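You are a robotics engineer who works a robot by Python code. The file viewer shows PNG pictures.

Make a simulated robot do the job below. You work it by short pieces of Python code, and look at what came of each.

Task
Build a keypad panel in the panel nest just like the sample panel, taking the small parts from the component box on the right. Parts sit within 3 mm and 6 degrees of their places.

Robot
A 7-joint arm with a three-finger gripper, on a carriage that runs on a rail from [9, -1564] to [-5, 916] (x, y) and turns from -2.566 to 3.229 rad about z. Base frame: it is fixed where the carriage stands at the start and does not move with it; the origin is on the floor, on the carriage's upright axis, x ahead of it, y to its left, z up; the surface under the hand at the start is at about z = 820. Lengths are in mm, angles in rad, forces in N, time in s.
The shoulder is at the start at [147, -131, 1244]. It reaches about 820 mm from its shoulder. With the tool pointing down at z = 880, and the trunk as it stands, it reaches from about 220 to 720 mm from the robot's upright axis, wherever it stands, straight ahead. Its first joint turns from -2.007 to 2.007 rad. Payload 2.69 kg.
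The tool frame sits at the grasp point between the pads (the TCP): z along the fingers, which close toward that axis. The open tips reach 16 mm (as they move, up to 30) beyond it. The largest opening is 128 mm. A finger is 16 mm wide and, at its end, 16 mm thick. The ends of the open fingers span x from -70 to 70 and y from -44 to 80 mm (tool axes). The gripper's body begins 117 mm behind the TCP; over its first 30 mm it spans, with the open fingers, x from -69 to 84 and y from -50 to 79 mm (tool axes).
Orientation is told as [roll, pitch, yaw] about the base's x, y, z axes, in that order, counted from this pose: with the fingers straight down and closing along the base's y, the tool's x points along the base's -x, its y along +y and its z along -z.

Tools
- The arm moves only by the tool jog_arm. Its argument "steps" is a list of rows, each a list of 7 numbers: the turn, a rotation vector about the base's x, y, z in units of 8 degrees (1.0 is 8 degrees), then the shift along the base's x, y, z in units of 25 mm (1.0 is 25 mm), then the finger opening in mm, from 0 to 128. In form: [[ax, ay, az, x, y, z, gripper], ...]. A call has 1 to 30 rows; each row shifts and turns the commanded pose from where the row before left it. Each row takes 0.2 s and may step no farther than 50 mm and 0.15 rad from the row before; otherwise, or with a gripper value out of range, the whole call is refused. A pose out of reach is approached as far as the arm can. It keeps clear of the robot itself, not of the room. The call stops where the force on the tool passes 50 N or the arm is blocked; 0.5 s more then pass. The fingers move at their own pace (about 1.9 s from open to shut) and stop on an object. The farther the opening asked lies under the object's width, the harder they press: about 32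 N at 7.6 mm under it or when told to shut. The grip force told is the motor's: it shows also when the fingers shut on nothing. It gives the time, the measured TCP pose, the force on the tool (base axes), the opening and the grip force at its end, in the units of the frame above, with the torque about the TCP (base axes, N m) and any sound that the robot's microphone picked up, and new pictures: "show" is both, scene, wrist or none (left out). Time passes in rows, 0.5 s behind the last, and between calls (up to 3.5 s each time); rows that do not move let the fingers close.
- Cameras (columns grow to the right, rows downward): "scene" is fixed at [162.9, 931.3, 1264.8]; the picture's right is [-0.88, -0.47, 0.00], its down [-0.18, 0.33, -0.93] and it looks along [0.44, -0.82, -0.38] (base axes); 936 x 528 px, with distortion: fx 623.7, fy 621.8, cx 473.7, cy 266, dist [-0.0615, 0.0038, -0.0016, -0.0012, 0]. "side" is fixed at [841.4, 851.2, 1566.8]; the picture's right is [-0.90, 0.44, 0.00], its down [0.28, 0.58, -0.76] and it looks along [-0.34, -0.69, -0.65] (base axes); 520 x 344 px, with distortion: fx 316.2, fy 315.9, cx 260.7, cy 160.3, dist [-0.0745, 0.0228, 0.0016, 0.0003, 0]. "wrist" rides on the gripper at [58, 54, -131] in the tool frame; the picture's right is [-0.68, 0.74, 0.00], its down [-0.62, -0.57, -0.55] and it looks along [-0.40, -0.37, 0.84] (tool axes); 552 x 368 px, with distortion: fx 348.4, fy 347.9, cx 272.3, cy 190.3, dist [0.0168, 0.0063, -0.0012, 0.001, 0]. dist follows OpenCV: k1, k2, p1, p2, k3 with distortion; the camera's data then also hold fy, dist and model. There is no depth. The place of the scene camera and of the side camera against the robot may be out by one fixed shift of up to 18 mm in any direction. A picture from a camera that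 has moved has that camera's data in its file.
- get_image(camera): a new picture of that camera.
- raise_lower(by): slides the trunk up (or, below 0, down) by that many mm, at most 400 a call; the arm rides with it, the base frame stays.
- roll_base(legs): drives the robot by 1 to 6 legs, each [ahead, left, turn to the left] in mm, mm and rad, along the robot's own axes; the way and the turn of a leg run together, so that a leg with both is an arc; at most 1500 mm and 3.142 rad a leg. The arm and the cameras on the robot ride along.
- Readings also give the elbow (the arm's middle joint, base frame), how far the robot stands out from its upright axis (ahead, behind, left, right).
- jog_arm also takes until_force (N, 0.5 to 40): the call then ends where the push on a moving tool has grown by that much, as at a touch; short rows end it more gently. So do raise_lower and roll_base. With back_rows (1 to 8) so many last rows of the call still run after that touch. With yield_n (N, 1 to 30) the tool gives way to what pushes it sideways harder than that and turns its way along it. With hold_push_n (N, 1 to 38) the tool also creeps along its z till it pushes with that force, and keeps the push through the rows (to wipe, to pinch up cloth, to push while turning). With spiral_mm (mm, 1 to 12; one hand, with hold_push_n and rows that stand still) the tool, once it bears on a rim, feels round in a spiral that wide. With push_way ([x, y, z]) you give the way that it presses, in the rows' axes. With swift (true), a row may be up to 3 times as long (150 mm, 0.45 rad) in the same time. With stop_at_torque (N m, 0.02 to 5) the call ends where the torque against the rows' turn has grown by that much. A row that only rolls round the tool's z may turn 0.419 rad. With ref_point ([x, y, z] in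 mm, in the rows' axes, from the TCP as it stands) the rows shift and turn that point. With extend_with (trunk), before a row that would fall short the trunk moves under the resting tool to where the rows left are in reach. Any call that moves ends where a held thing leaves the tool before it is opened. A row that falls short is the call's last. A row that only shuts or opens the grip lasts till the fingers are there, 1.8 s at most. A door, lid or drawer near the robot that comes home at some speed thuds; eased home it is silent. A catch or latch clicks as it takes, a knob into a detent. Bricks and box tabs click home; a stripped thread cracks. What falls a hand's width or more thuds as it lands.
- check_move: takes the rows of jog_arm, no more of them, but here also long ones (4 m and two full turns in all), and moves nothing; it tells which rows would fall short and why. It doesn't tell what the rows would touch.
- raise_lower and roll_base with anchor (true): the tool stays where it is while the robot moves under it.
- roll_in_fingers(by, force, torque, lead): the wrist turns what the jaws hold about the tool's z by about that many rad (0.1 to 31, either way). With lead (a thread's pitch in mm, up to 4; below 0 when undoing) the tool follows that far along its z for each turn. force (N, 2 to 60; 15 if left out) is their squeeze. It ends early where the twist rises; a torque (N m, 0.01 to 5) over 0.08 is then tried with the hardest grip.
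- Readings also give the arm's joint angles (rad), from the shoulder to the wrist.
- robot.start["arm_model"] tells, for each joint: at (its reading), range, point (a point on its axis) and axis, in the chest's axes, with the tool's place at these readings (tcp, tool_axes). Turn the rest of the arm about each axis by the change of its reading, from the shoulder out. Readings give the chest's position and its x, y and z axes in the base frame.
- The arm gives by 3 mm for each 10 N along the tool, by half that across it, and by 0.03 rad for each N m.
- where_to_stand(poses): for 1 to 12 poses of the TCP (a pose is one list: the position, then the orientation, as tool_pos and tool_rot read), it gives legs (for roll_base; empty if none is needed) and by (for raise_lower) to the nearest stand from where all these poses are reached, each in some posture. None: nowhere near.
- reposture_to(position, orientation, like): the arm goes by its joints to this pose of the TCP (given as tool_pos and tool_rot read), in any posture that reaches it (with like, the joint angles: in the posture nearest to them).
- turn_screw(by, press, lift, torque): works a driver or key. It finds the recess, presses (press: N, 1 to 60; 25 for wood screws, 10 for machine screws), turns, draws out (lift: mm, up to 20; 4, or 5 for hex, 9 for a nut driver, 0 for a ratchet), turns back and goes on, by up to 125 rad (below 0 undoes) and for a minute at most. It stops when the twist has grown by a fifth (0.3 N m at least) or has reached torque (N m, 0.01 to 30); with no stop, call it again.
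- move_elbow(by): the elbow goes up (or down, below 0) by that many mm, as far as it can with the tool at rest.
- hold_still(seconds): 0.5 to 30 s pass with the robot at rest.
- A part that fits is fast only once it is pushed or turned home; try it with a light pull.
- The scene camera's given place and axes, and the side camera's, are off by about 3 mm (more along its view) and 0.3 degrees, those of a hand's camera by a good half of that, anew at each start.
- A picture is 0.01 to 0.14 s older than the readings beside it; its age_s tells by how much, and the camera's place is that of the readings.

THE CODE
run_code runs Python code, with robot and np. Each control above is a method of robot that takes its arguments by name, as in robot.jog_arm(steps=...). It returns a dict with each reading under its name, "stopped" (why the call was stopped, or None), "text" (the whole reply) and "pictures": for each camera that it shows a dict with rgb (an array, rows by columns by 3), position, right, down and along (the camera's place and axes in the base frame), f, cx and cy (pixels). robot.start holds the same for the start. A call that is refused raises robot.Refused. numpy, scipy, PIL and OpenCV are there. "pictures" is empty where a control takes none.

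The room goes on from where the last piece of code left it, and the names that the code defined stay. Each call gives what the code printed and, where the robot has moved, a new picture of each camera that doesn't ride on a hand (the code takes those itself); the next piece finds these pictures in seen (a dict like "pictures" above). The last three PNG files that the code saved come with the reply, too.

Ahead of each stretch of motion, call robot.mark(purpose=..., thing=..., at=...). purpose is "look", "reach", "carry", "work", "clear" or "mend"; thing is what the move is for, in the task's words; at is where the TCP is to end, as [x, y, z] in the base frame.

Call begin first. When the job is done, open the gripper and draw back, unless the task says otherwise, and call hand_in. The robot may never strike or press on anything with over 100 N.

Request:
begin()

```text
The code runs in /workdir/runs/start0.
clock: 0.0
tool_pos: [355.5, -419.5, 1096.1]
tool_rot: [-0.001, 0.0, -0.001]
force: [-0.6, 0.2, 0.1]
ft_torque: [-0.02, -0.02, 0.01]
width: 127.9
grasp_force: 0.0
joint angles: [0.986, -0.042, 0.461, 1.841, -0.26, 0.979, -1.204]
elbow: [240.1, -259.5, 1506.0]
trunk travel left (down, up): [-881.0, 109.0]
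robot x, y, heading: [1.7, -2.2, 0.002]
stands out: [436.0, 219.0, 1127.0, 1775.0]
chest position: [-0.6, 0.2, 1265.8]
chest axes: [[1.0, 0.0, 0.0], [0.0, 1.0, 0.0], [0.0, 0.0, 1.0]]
at 0 s; pictures: scene, side
```

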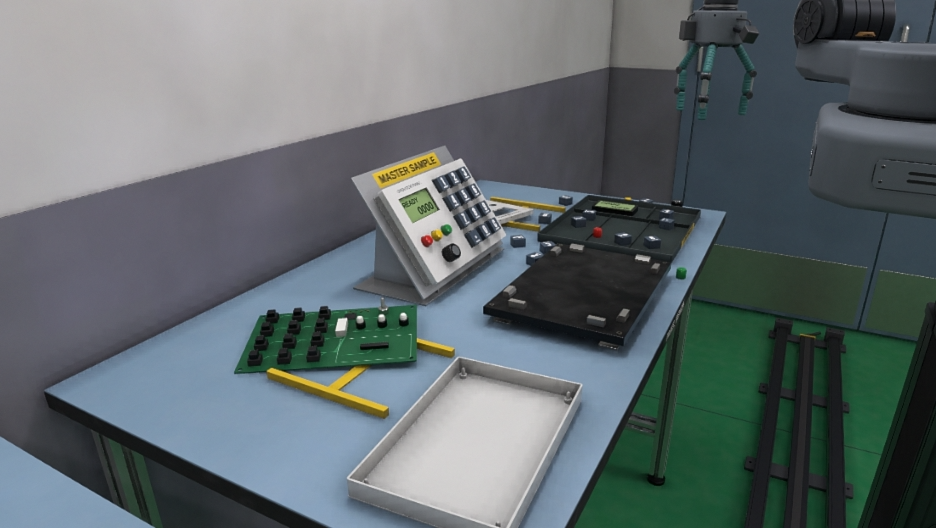

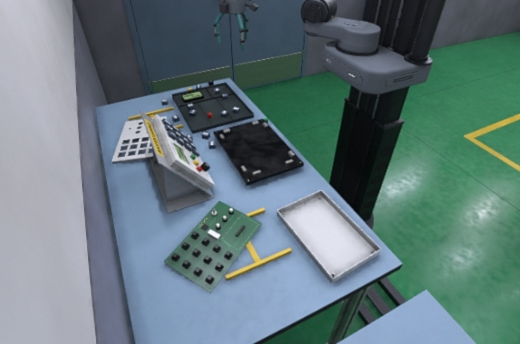

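```python
import cv2, json
from PIL import Image
print(robot.start.keys())
print(robot.start['text'])
print(robot.start['arm_model'])
for k,v in robot.start['pictures'].items():
    print(k,{a:b for a,b in v.items() if a!='rgb'})
r=robot.get_image(camera='wrist')
print(r.keys())
w=r['pictures']['wrist']
print({a:b for a,b in w.items() if a!='rgb'})
def save(img,name,crop=None,s=1):
    if crop is not None:
        x0,y0,x1,y1=crop
        img=img[y0:y1,x0:x1]
    if s!=1: img=cv2.resize(img,None,fx=s,fy=s,interpolation=cv2.INTER_CUBIC)
    Image.fromarray(np.ascontiguousarray(img)).save(name)
save(w['rgb'],'w0.png',s=2)
S0=robot.start['pictures']['scene'];D0=robot.start['pictures']['side']
save(S0['rgb'],'s0.png',(340,130,740,370),4)
save(D0['rgb'],'d0.png',(90,60,410,310),4)
```

```text
dict_keys(['stopped', 'text', 'clock', 'tool_pos', 'tool_rot', 'force', 'ft_torque', 'width', 'grasp_force', 'joint angles', 'elbow', 'trunk travel left (down, up)', 'robot x, y, heading', 'stands out', 'chest position', 'chest axes', 'pictures', 'arm_model'])
clock: 0.0
tool_pos: [355.5, -419.5, 1096.1]
tool_rot: [-0.001, 0.0, -0.001]
force: [-0.6, 0.2, 0.1]
ft_torque: [-0.02, -0.02, 0.01]
width: 127.9
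grasp_force: 0.0
joint angles: [0.986, -0.042, 0.461, 1.841, -0.26, 0.979, -1.204]
elbow: [240.1, -259.5, 1506.0]
trunk travel left (down, up): [-881.0, 109.0]
robot x, y, heading: [1.7, -2.2, 0.002]
stands out: [436.0, 219.0, 1127.0, 1775.0]
chest position: [-0.6, 0.2, 1265.8]
chest axes: [[1.0, 0.0, 0.0], [0.0, 1.0, 0.0], [0.0, 0.0, 1.0]]
{'at': [0.98559, -0.04119, 0.46129, 1.84115, -0.26058, 0.97965, -1.20498], 'range': [[-1.95477, 1.95477], [-2.35619, 2.35619], [-0.31416, 2.70526], [0.03491, 2.56563], [-2.86234, 2.86234], [-2.86234, 2.86234], [-3.00197, 3.00197]], 'point': [[60.0, 0.0, -100.0], [146.7, -130.9, -20.0], [146.7, -130.9, 0.0], [240.1, -259.9, 241.6], [286.4, -323.9, 217.8], [355.6, -419.4, 112.0], [355.6, -419.4, 42.0]], 'axis': [[0.0, 0.0, -1.0], [0.0, 0.0, -1.0], [0.8101, 0.5863, 0.0], [0.8101, 0.5863, 0.0], [0.4363, -0.6028, -0.6681], [0.8086, 0.3098, -0.5002], [0.0, 0.0001, -1.0]], 'slides': [False, False, False, False, False, False, False], 'tcp': [355.6, -419.4, -168.0], 'tool_axes': [[-1.0, 0.0, 0.0], [0.0, 1.0, 0.0001], [0.0, 0.0001, -1.0]]}
scene {'position': array([ 162.9,  931.3, 1264.8]), 'right': array([-0.8826, -0.4701,  0.    ]), 'down': array([-0.1778,  0.3337, -0.9258]), 'along': array([ 0.4352, -0.8171, -0.3781]), 'f': 623.7, 'cx': 473.7, 'cy': 266.0, 'fy': 621.8, 'dist': array([-0.0615,  0.0038, -0.0016, -0.0012,  0.    ]), 'model': 'radial', 'age_s': 0.098}
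wrist {'position': array([ 296.4, -366.3, 1226.1]), 'right': array([ 6.763e-01,  7.366e-01, -4.000e-04]), 'down': array([ 0.616 , -0.5653,  0.5486]), 'along': array([ 0.4039, -0.3712, -0.8361]), 'f': 348.4, 'cx': 272.3, 'cy': 190.3, 'fy': 347.9, 'dist': array([ 0.0168,  0.0063, -0.0012,  0.001 ,  0.    ]), 'model': 'radial', 'age_s': 0.046}
side {'position': array([ 841.4,  851.2, 1566.8]), 'right': array([-0.8979,  0.4403,  0.    ]), 'down': array([ 0.2843,  0.5798, -0.7635]), 'along': array([-0.3362, -0.6855, -0.6458]), 'f': 316.2, 'cx': 260.7, 'cy': 160.3, 'fy': 315.9, 'dist': array([-0.0745,  0.0228,  0.0016,  0.0003,  0.    ]), 'model': 'radial', 'age_s': 0.072}
dict_keys(['stopped', 'text', 'taken', 'pictures'])
{'position': array([ 296.4, -366.3, 1226.1]), 'right': array([ 6.763e-01,  7.366e-01, -4.000e-04]), 'down': array([ 0.616 , -0.5653,  0.5486]), 'along': array([ 0.4039, -0.3712, -0.8361]), 'f': 348.4, 'cx': 272.3, 'cy': 190.3, 'fy': 347.9, 'dist': array([ 0.0168,  0.0063, -0.0012,  0.001 ,  0.    ]), 'model': 'radial', 'age_s': 0.046}
at 0 s; pictures: w0.png, s0.png, d0.png
```

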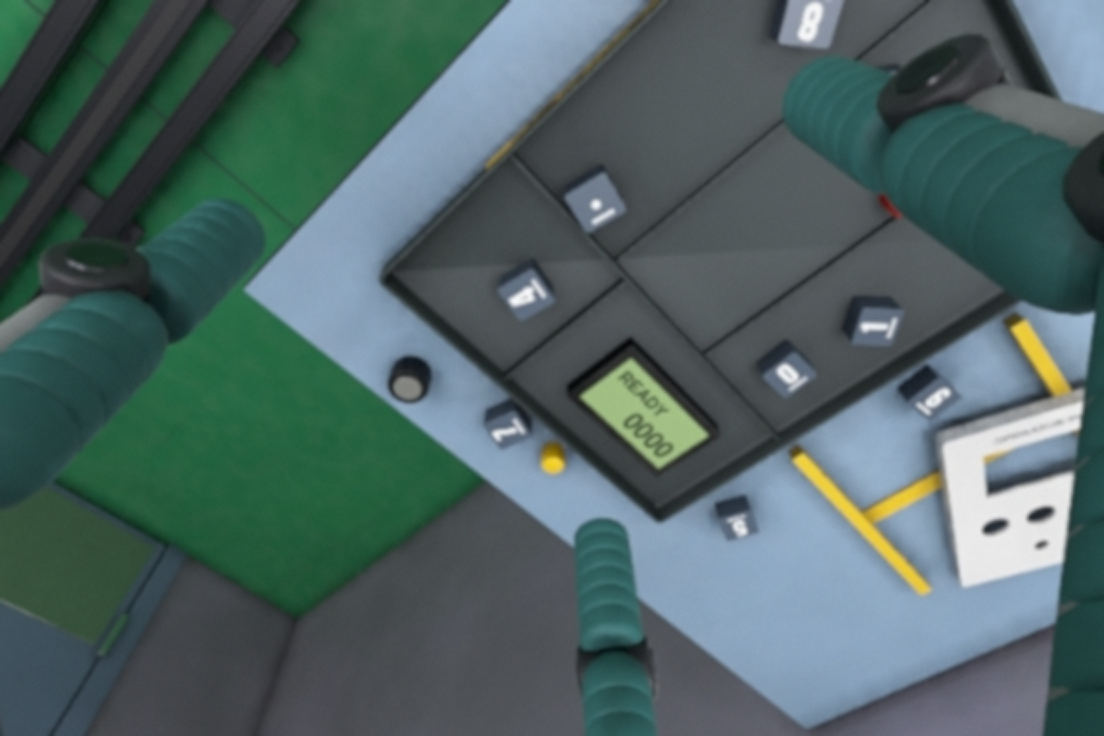

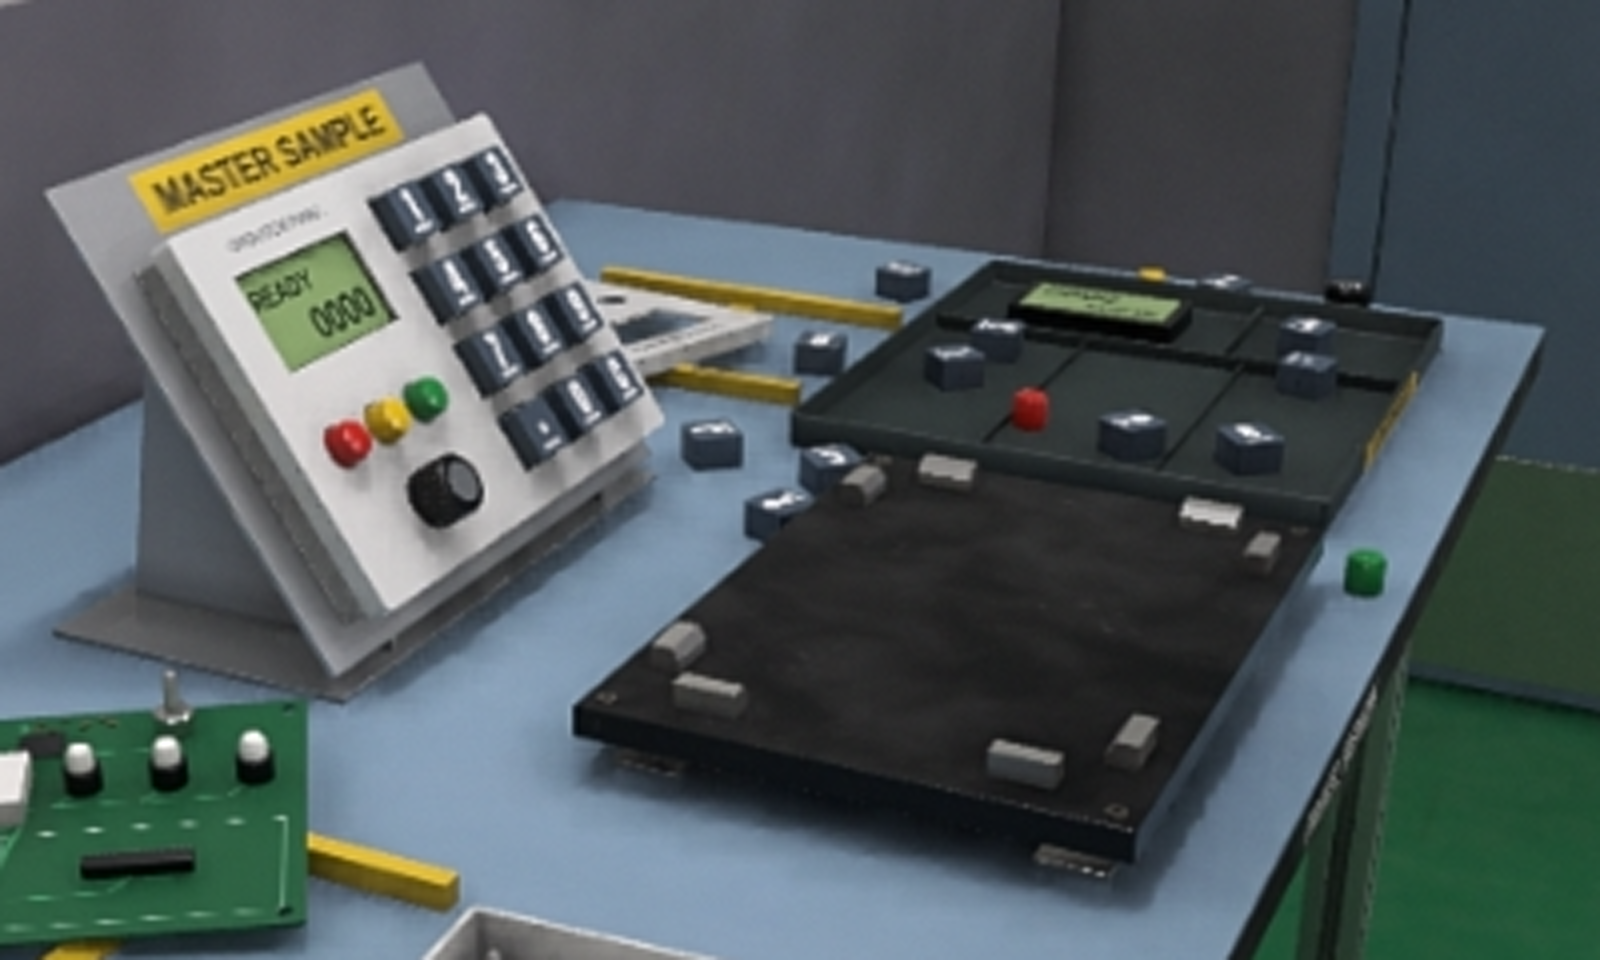

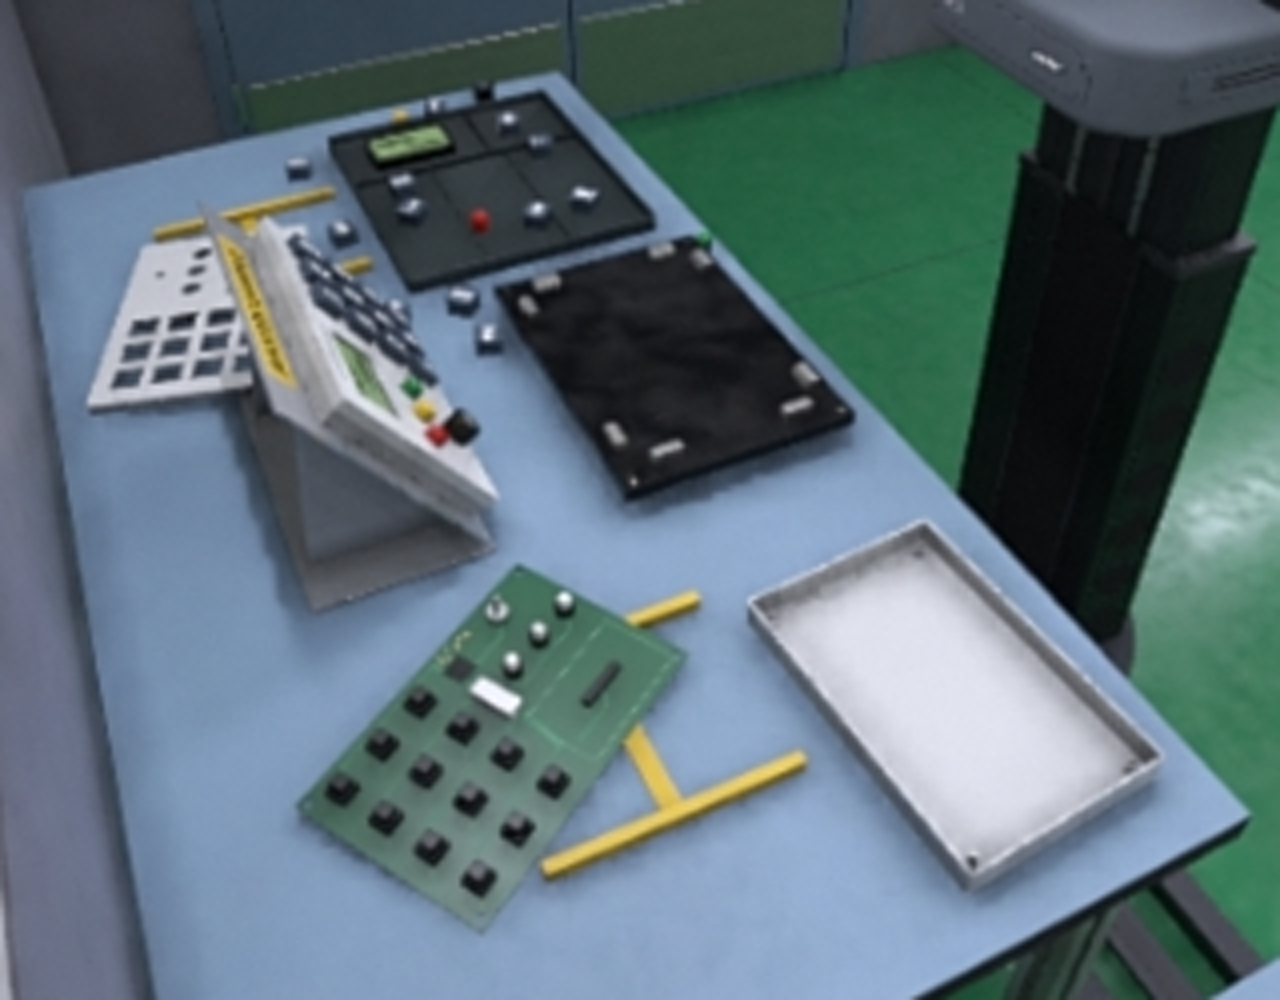

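```python
from scipy.spatial.transform import Rotation as Rot
from scipy.optimize import least_squares
np.set_printoptions(precision=2,suppress=True,linewidth=150)
def KD(c):
    return np.array([[c['f'],0,c['cx']],[0,c.get('fy',c['f']),c['cy']],[0,0,1.]]),np.array(c['dist'],float)
def CR(c):
    M=np.array([c['right'],c['down'],c['along']],float)
    u,s,vt=np.linalg.svd(M); return u@vt
def proj(c,P):
    P=np.asarray(P,float); sh=P.shape[:-1]
    Q=(P.reshape(-1,3)-np.asarray(c['position']))@CR(c).T
    K,d=KD(c)
    z=np.where(Q[:,2]>1,Q[:,2],np.nan)
    x=Q[:,0]/z;y=Q[:,1]/z;r2=x*x+y*y
    k=1+d[0]*r2+d[1]*r2**2+d[4]*r2**3
    xd=x*k+2*d[2]*x*y+d[3]*(r2+2*x*x); yd=y*k+d[2]*(r2+2*y*y)+2*d[3]*x*y
    return np.stack([K[0,0]*xd+K[0,2],K[1,1]*yd+K[1,2]],-1).reshape(sh+(2,))
def ray(c,uv):
    K,d=KD(c); uv=np.asarray(uv,float).reshape(-1,1,2)
    n=cv2.undistortPoints(uv,K,d).reshape(-1,2)
    v=np.c_[n,np.ones(len(n))]@CR(c)
    return v/np.linalg.norm(v,axis=1,keepdims=True)
def onz(c,uv,z):
    v=ray(c,uv); p=np.asarray(c['position'],float)
    return np.squeeze(p+v*((z-p[2])/v[:,2])[:,None])
def tri(obs):
    A=np.zeros((3,3));b=np.zeros(3)
    for c,uv in obs:
        v=ray(c,uv)[0];M=np.eye(3)-np.outer(v,v);A+=M;b+=M@np.asarray(c['position'],float)
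    P=np.linalg.solve(A,b)
    return P,[proj(c,P)-np.array(uv) for c,uv in obs]
def top(c,z,xr,yr,s=2,grid=50,name=None,pts=None):
    # picture: up=+x, left=+y
    xs=np.arange(xr[1],xr[0],-1/s);ys=np.arange(yr[1],yr[0],-1/s)
    Y,X=np.meshgrid(ys,xs)
    uv=proj(c,np.stack([X,Y,np.full_like(X,z)],-1)).astype(np.float32)
    uv=np.nan_to_num(uv,nan=-10)
    im=cv2.remap(c['rgb'],uv[...,0],uv[...,1],cv2.INTER_CUBIC)
    if grid:
        ov=im.copy()
        for x in np.arange(np.ceil(xr[0]/grid)*grid,xr[1],grid):
            r=int(round((xr[1]-x)*s));cv2.line(ov,(0,r),(im.shape[1],r),(255,255,0),1);cv2.putText(im,str(int(x)),(2,r-2),0,0.45,(255,0,0),1)
        for y in np.arange(np.ceil(yr[0]/grid)*grid,yr[1],grid):
            q=int(round((yr[1]-y)*s));cv2.line(ov,(q,0),(q,im.shape[0]),(255,255,0),1);cv2.putText(im,str(int(y)),(q+2,12),0,0.45,(255,0,0),1)
        im=cv2.addWeighted(im,0.75,ov,0.25,0)
    if pts is not None:
        for p in pts:
            cv2.drawMarker(im,(int(round((yr[1]-p[1])*s)),int(round((xr[1]-p[0])*s))),(255,0,255),cv2.MARKER_CROSS,12,1)
    if name: Image.fromarray(im).save(name)
    return im
W0=w
_=top(S0,820,(150,900),(-700,600),1.2,name='ts.png')
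_=top(D0,820,(150,900),(-700,600),1.2,name='td.png')
_=top(W0,820,(150,900),(-750,-150),2,name='tw.png')
```

```text
at 0 s; pictures: ts.png, td.png, tw.png
```

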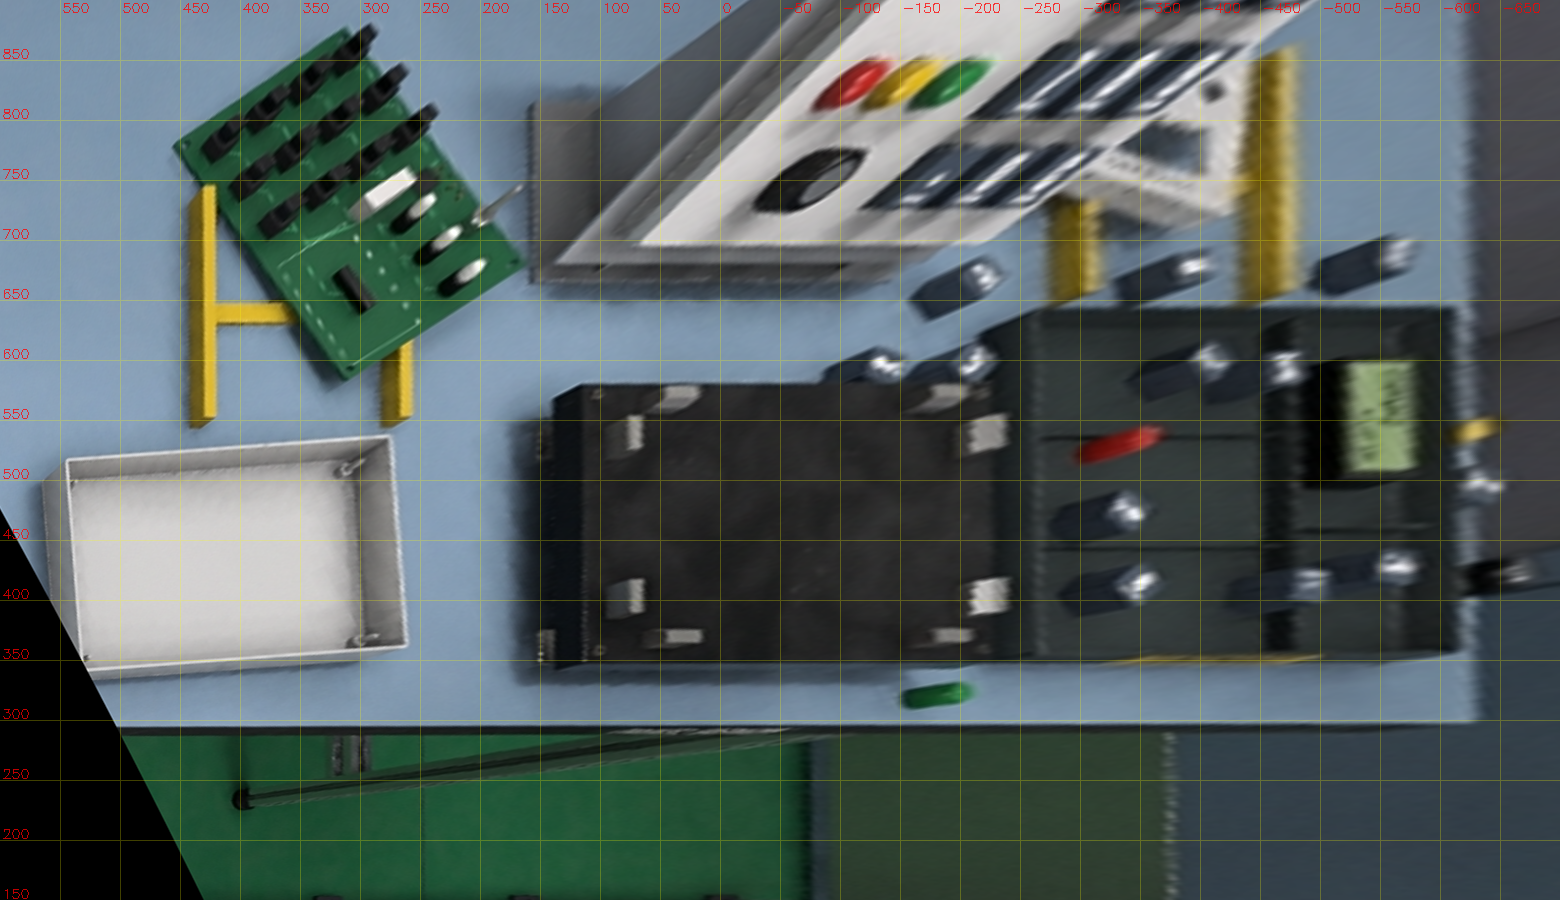

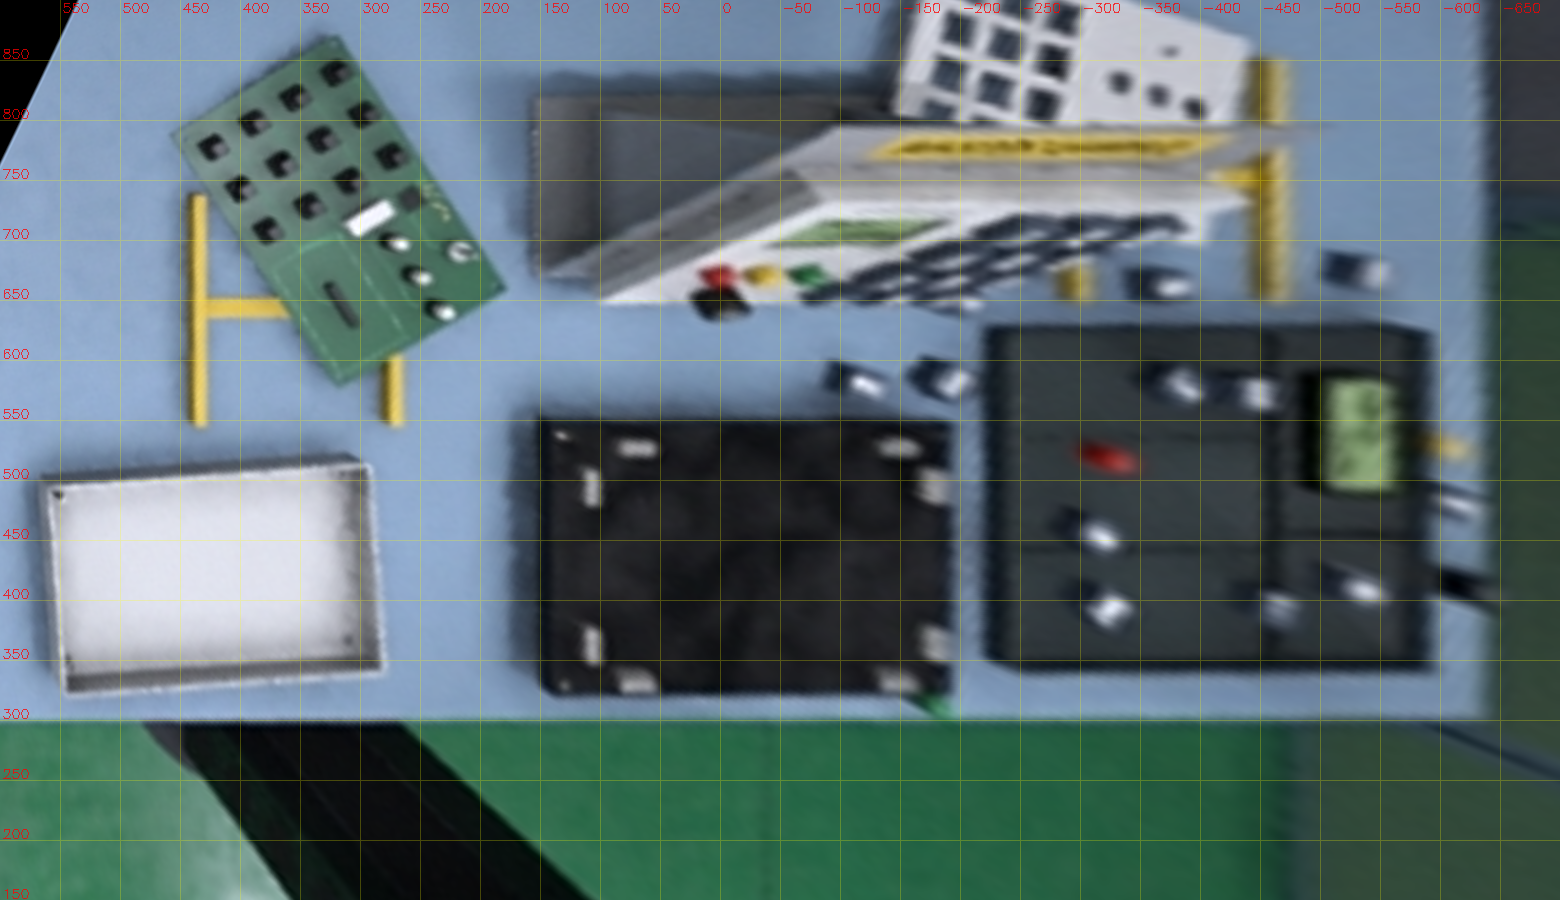

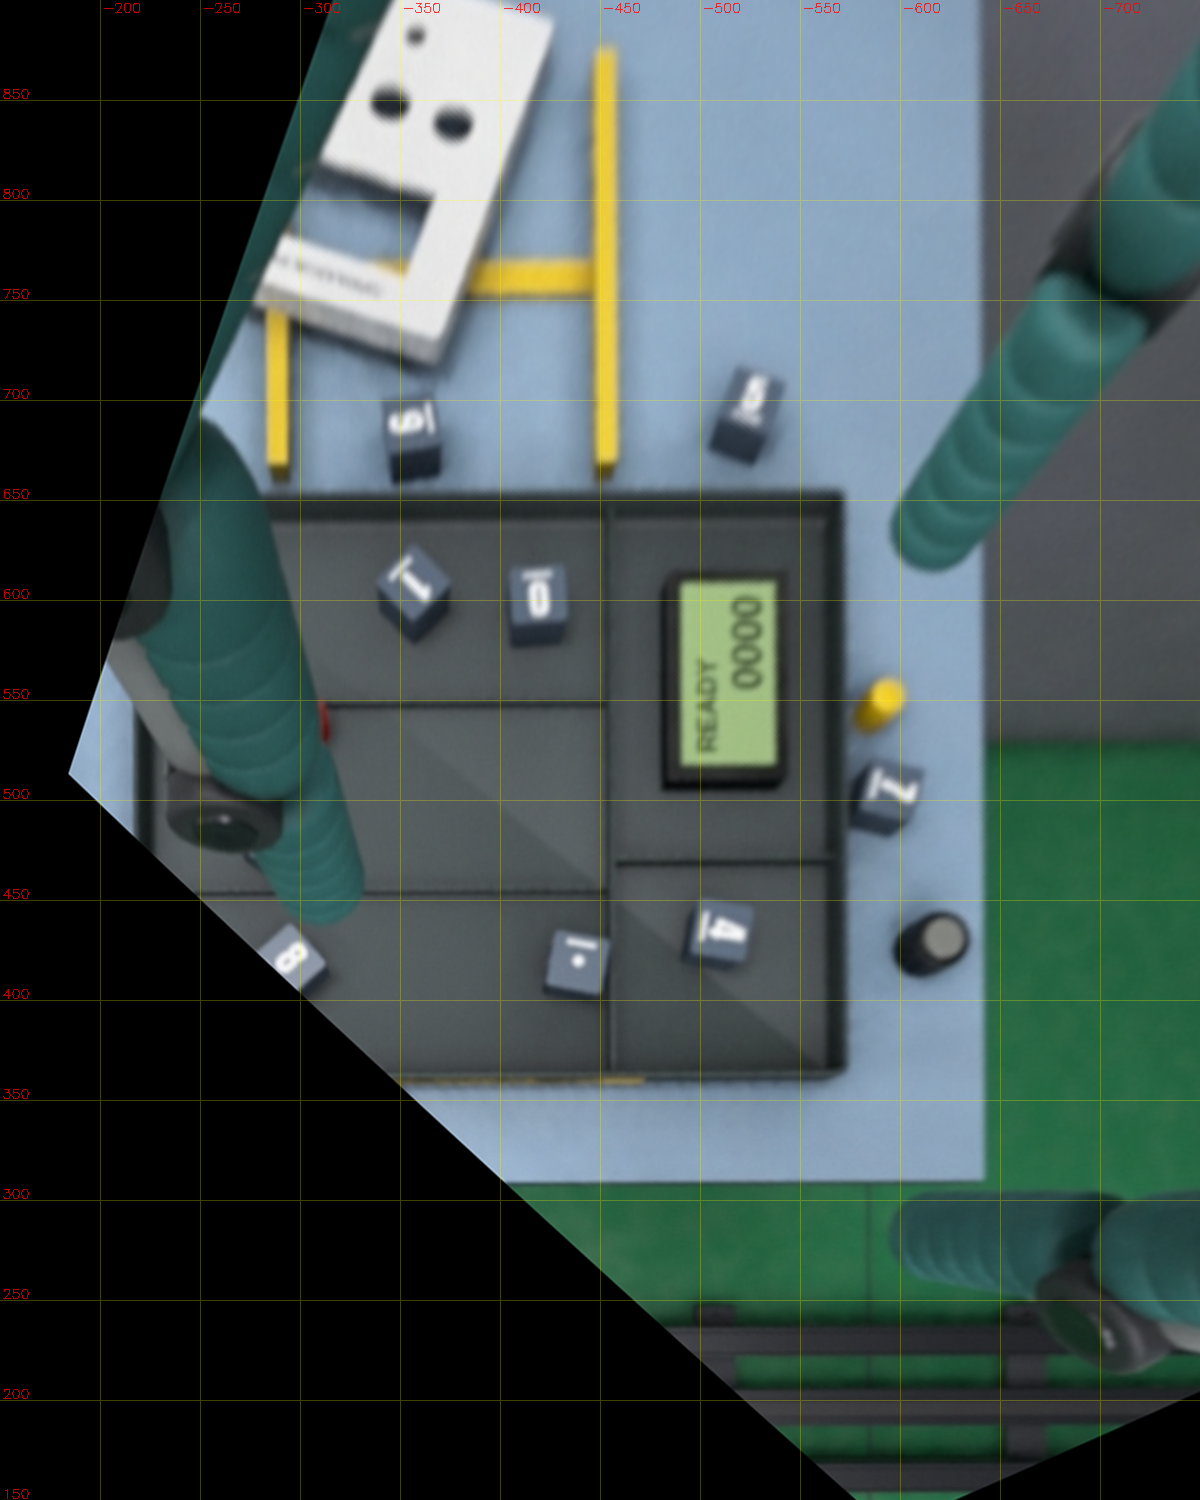

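```python
def zoom(c,crop,s,name,pts=None,gam=1.0,step=10,lines=None):
    img=c['rgb'] if isinstance(c,dict) else c
    x0,y0,x1,y1=crop
    M=np.array([[s,0,-x0*s],[0,s,-y0*s]],float)   # zoomed px = (u-x0)*s
    im=cv2.warpAffine(img,M,(int((x1-x0)*s),int((y1-y0)*s)),flags=cv2.INTER_CUBIC)
    if gam!=1: im=(255*(im/255.)**gam).astype(np.uint8)
    im=np.ascontiguousarray(im)
    for x in range(int(np.ceil(x0/step)*step),x1,step):
        q=int((x-x0)*s);cv2.line(im,(q,0),(q,6),(255,0,0),1);cv2.putText(im,str(x),(q+1,16),0,0.35,(255,0,0),1)
    for y in range(int(np.ceil(y0/step)*step),y1,step):
        q=int((y-y0)*s);cv2.line(im,(0,q),(6,q),(255,0,0),1);cv2.putText(im,str(y),(8,q+4),0,0.35,(255,0,0),1)
    if pts is not None:
        for p in np.asarray(pts).reshape(-1,2):
            if np.isfinite(p).all(): cv2.drawMarker(im,(int(round((p[0]-x0)*s)),int(round((p[1]-y0)*s))),(255,0,255),cv2.MARKER_CROSS,10,1)
    if lines is not None:
        for L in lines:
            L=np.asarray(L)
            if np.isfinite(L).all(): cv2.polylines(im,[np.round((L-[x0,y0])*s*16).astype(np.int32)],False,(255,0,255),1,cv2.LINE_AA,4)
    if name: Image.fromarray(im).save(name)
    return im
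def avg(cam,n=6):
    ps=[robot.get_image(camera=cam)['pictures'][cam] for i in range(n)]
    c=dict(ps[-1]); c['rgb']=np.round(np.mean([p['rgb'].astype(float) for p in ps],0)).astype(np.uint8)
    return c,np.std([p['rgb'].astype(float) for p in ps],0).mean()
Sa,sd=avg('scene');print(sd)
Da,sd=avg('side');print(sd)
Wa,sd=avg('wrist');print(sd)
zoom(Sa,(335,340,595,528),6,'a.png');zoom(Sa,(225,285,465,425),6,'b.png',gam=0.8);zoom(Sa,(345,140,520,310),8,'c.png',gam=0.8);
```

```text
0.6701324911779769
0.6849086855233769
4.201873224775025
at 0 s; pictures: a.png, b.png, c.png
```

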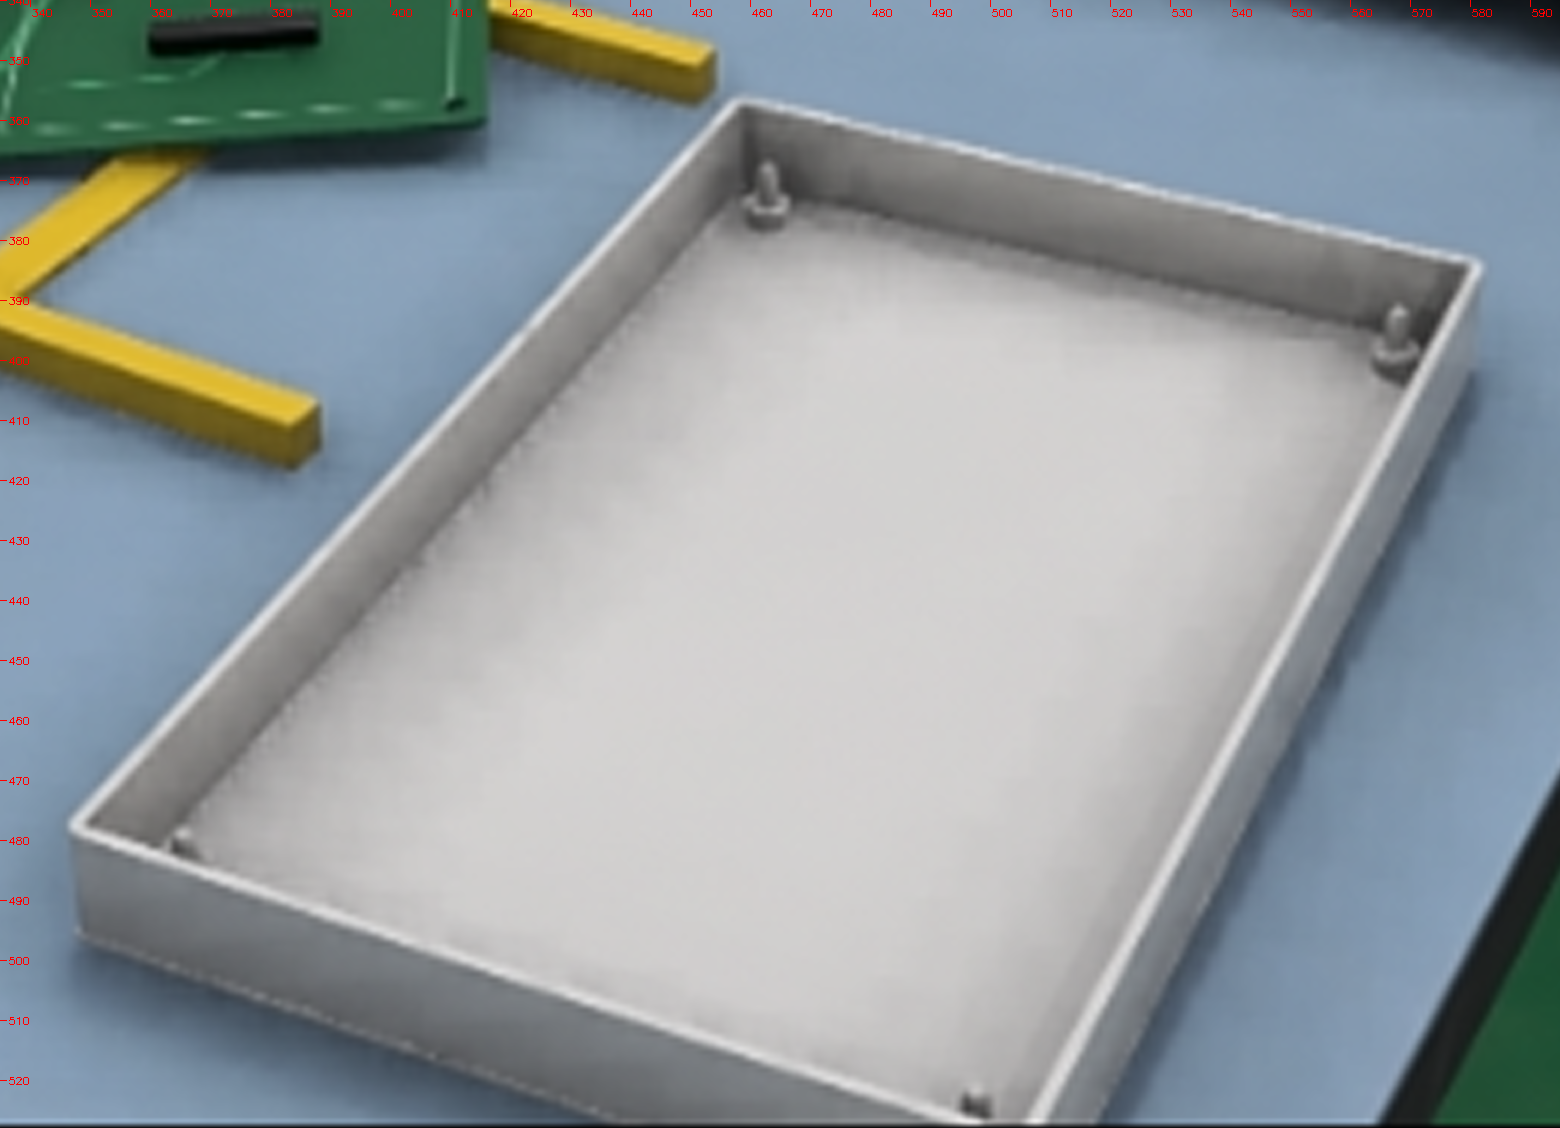

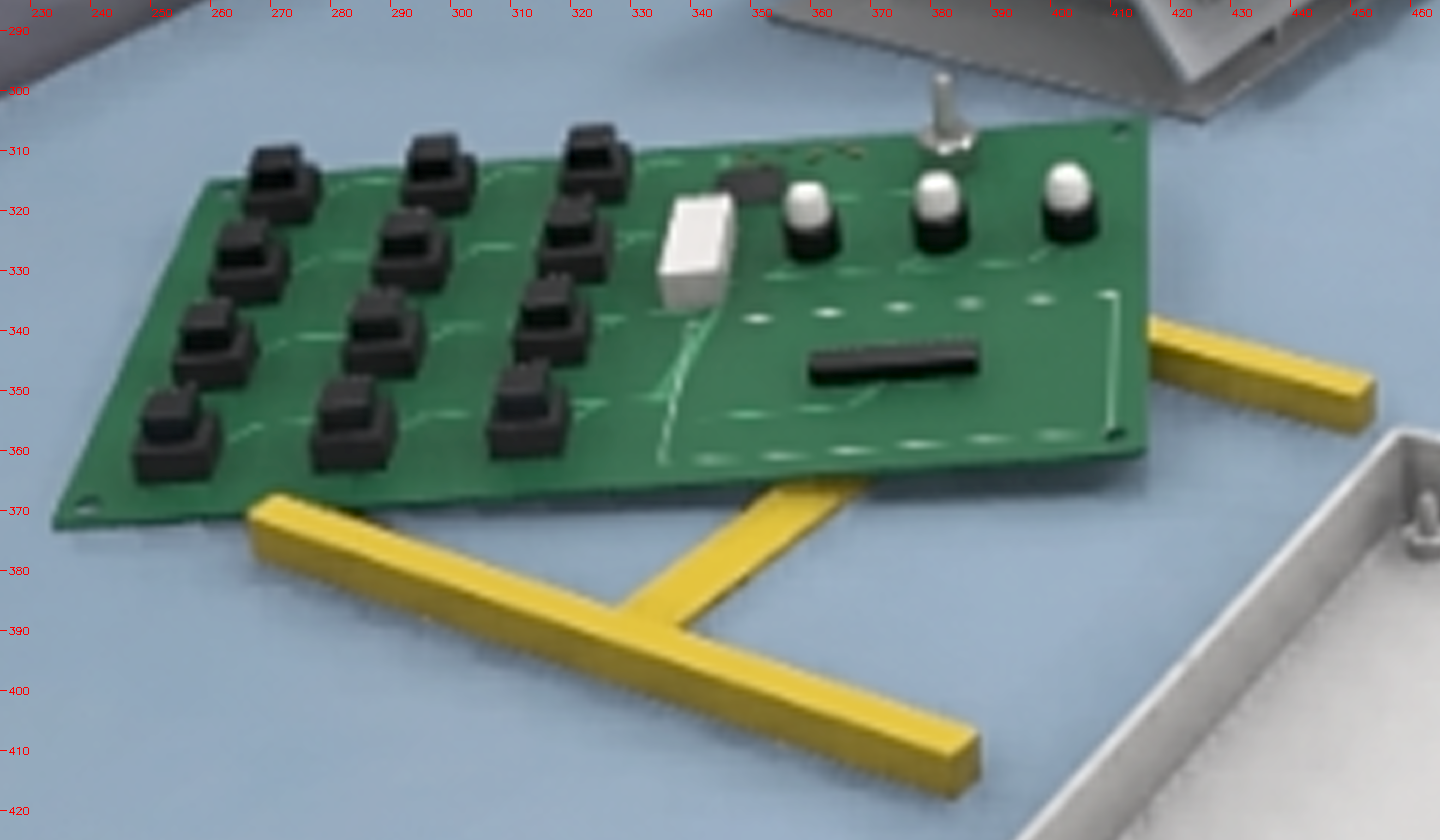

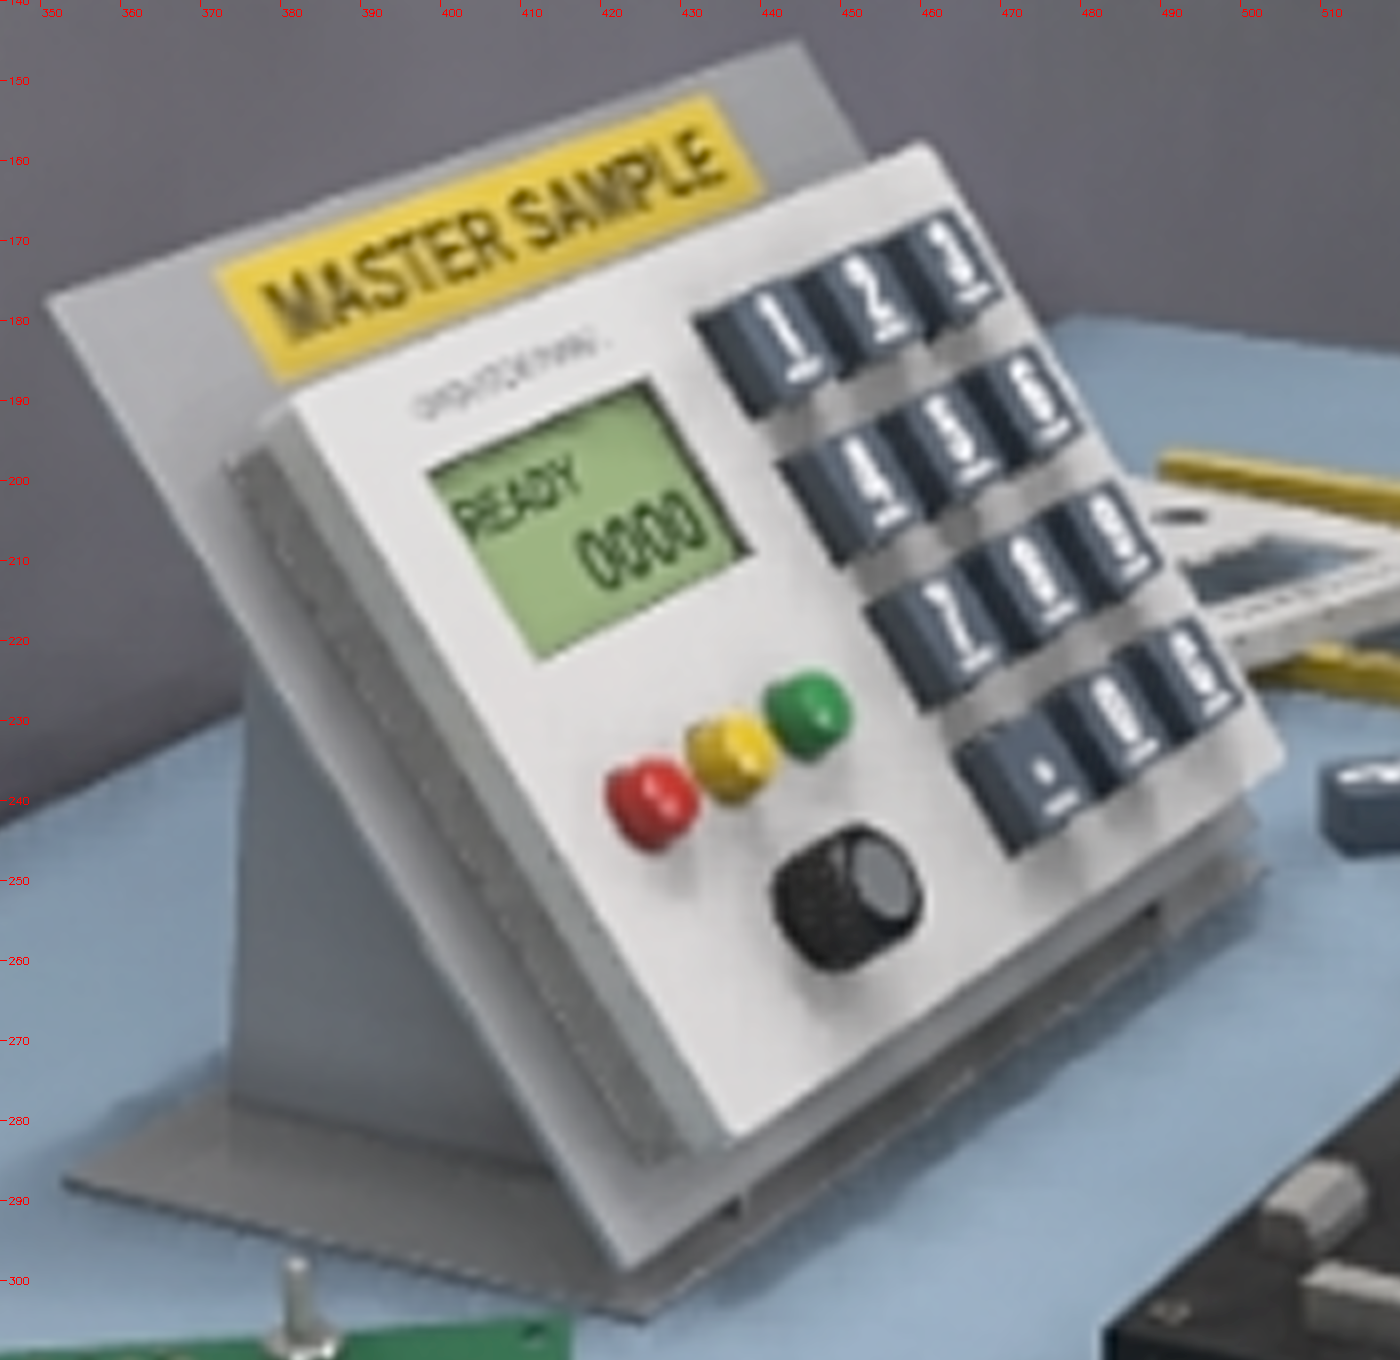

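```python
Wa,_=avg('wrist',12)
zoom(Da,(155,180,390,300),7,'a.png',gam=0.8);zoom(Da,(100,70,310,220),7,'b.png',gam=0.8);zoom(Wa,(0,0,552,368),3,'c.png',step=20);
```

```text
at 0 s; pictures: a.png, b.png, c.png
```

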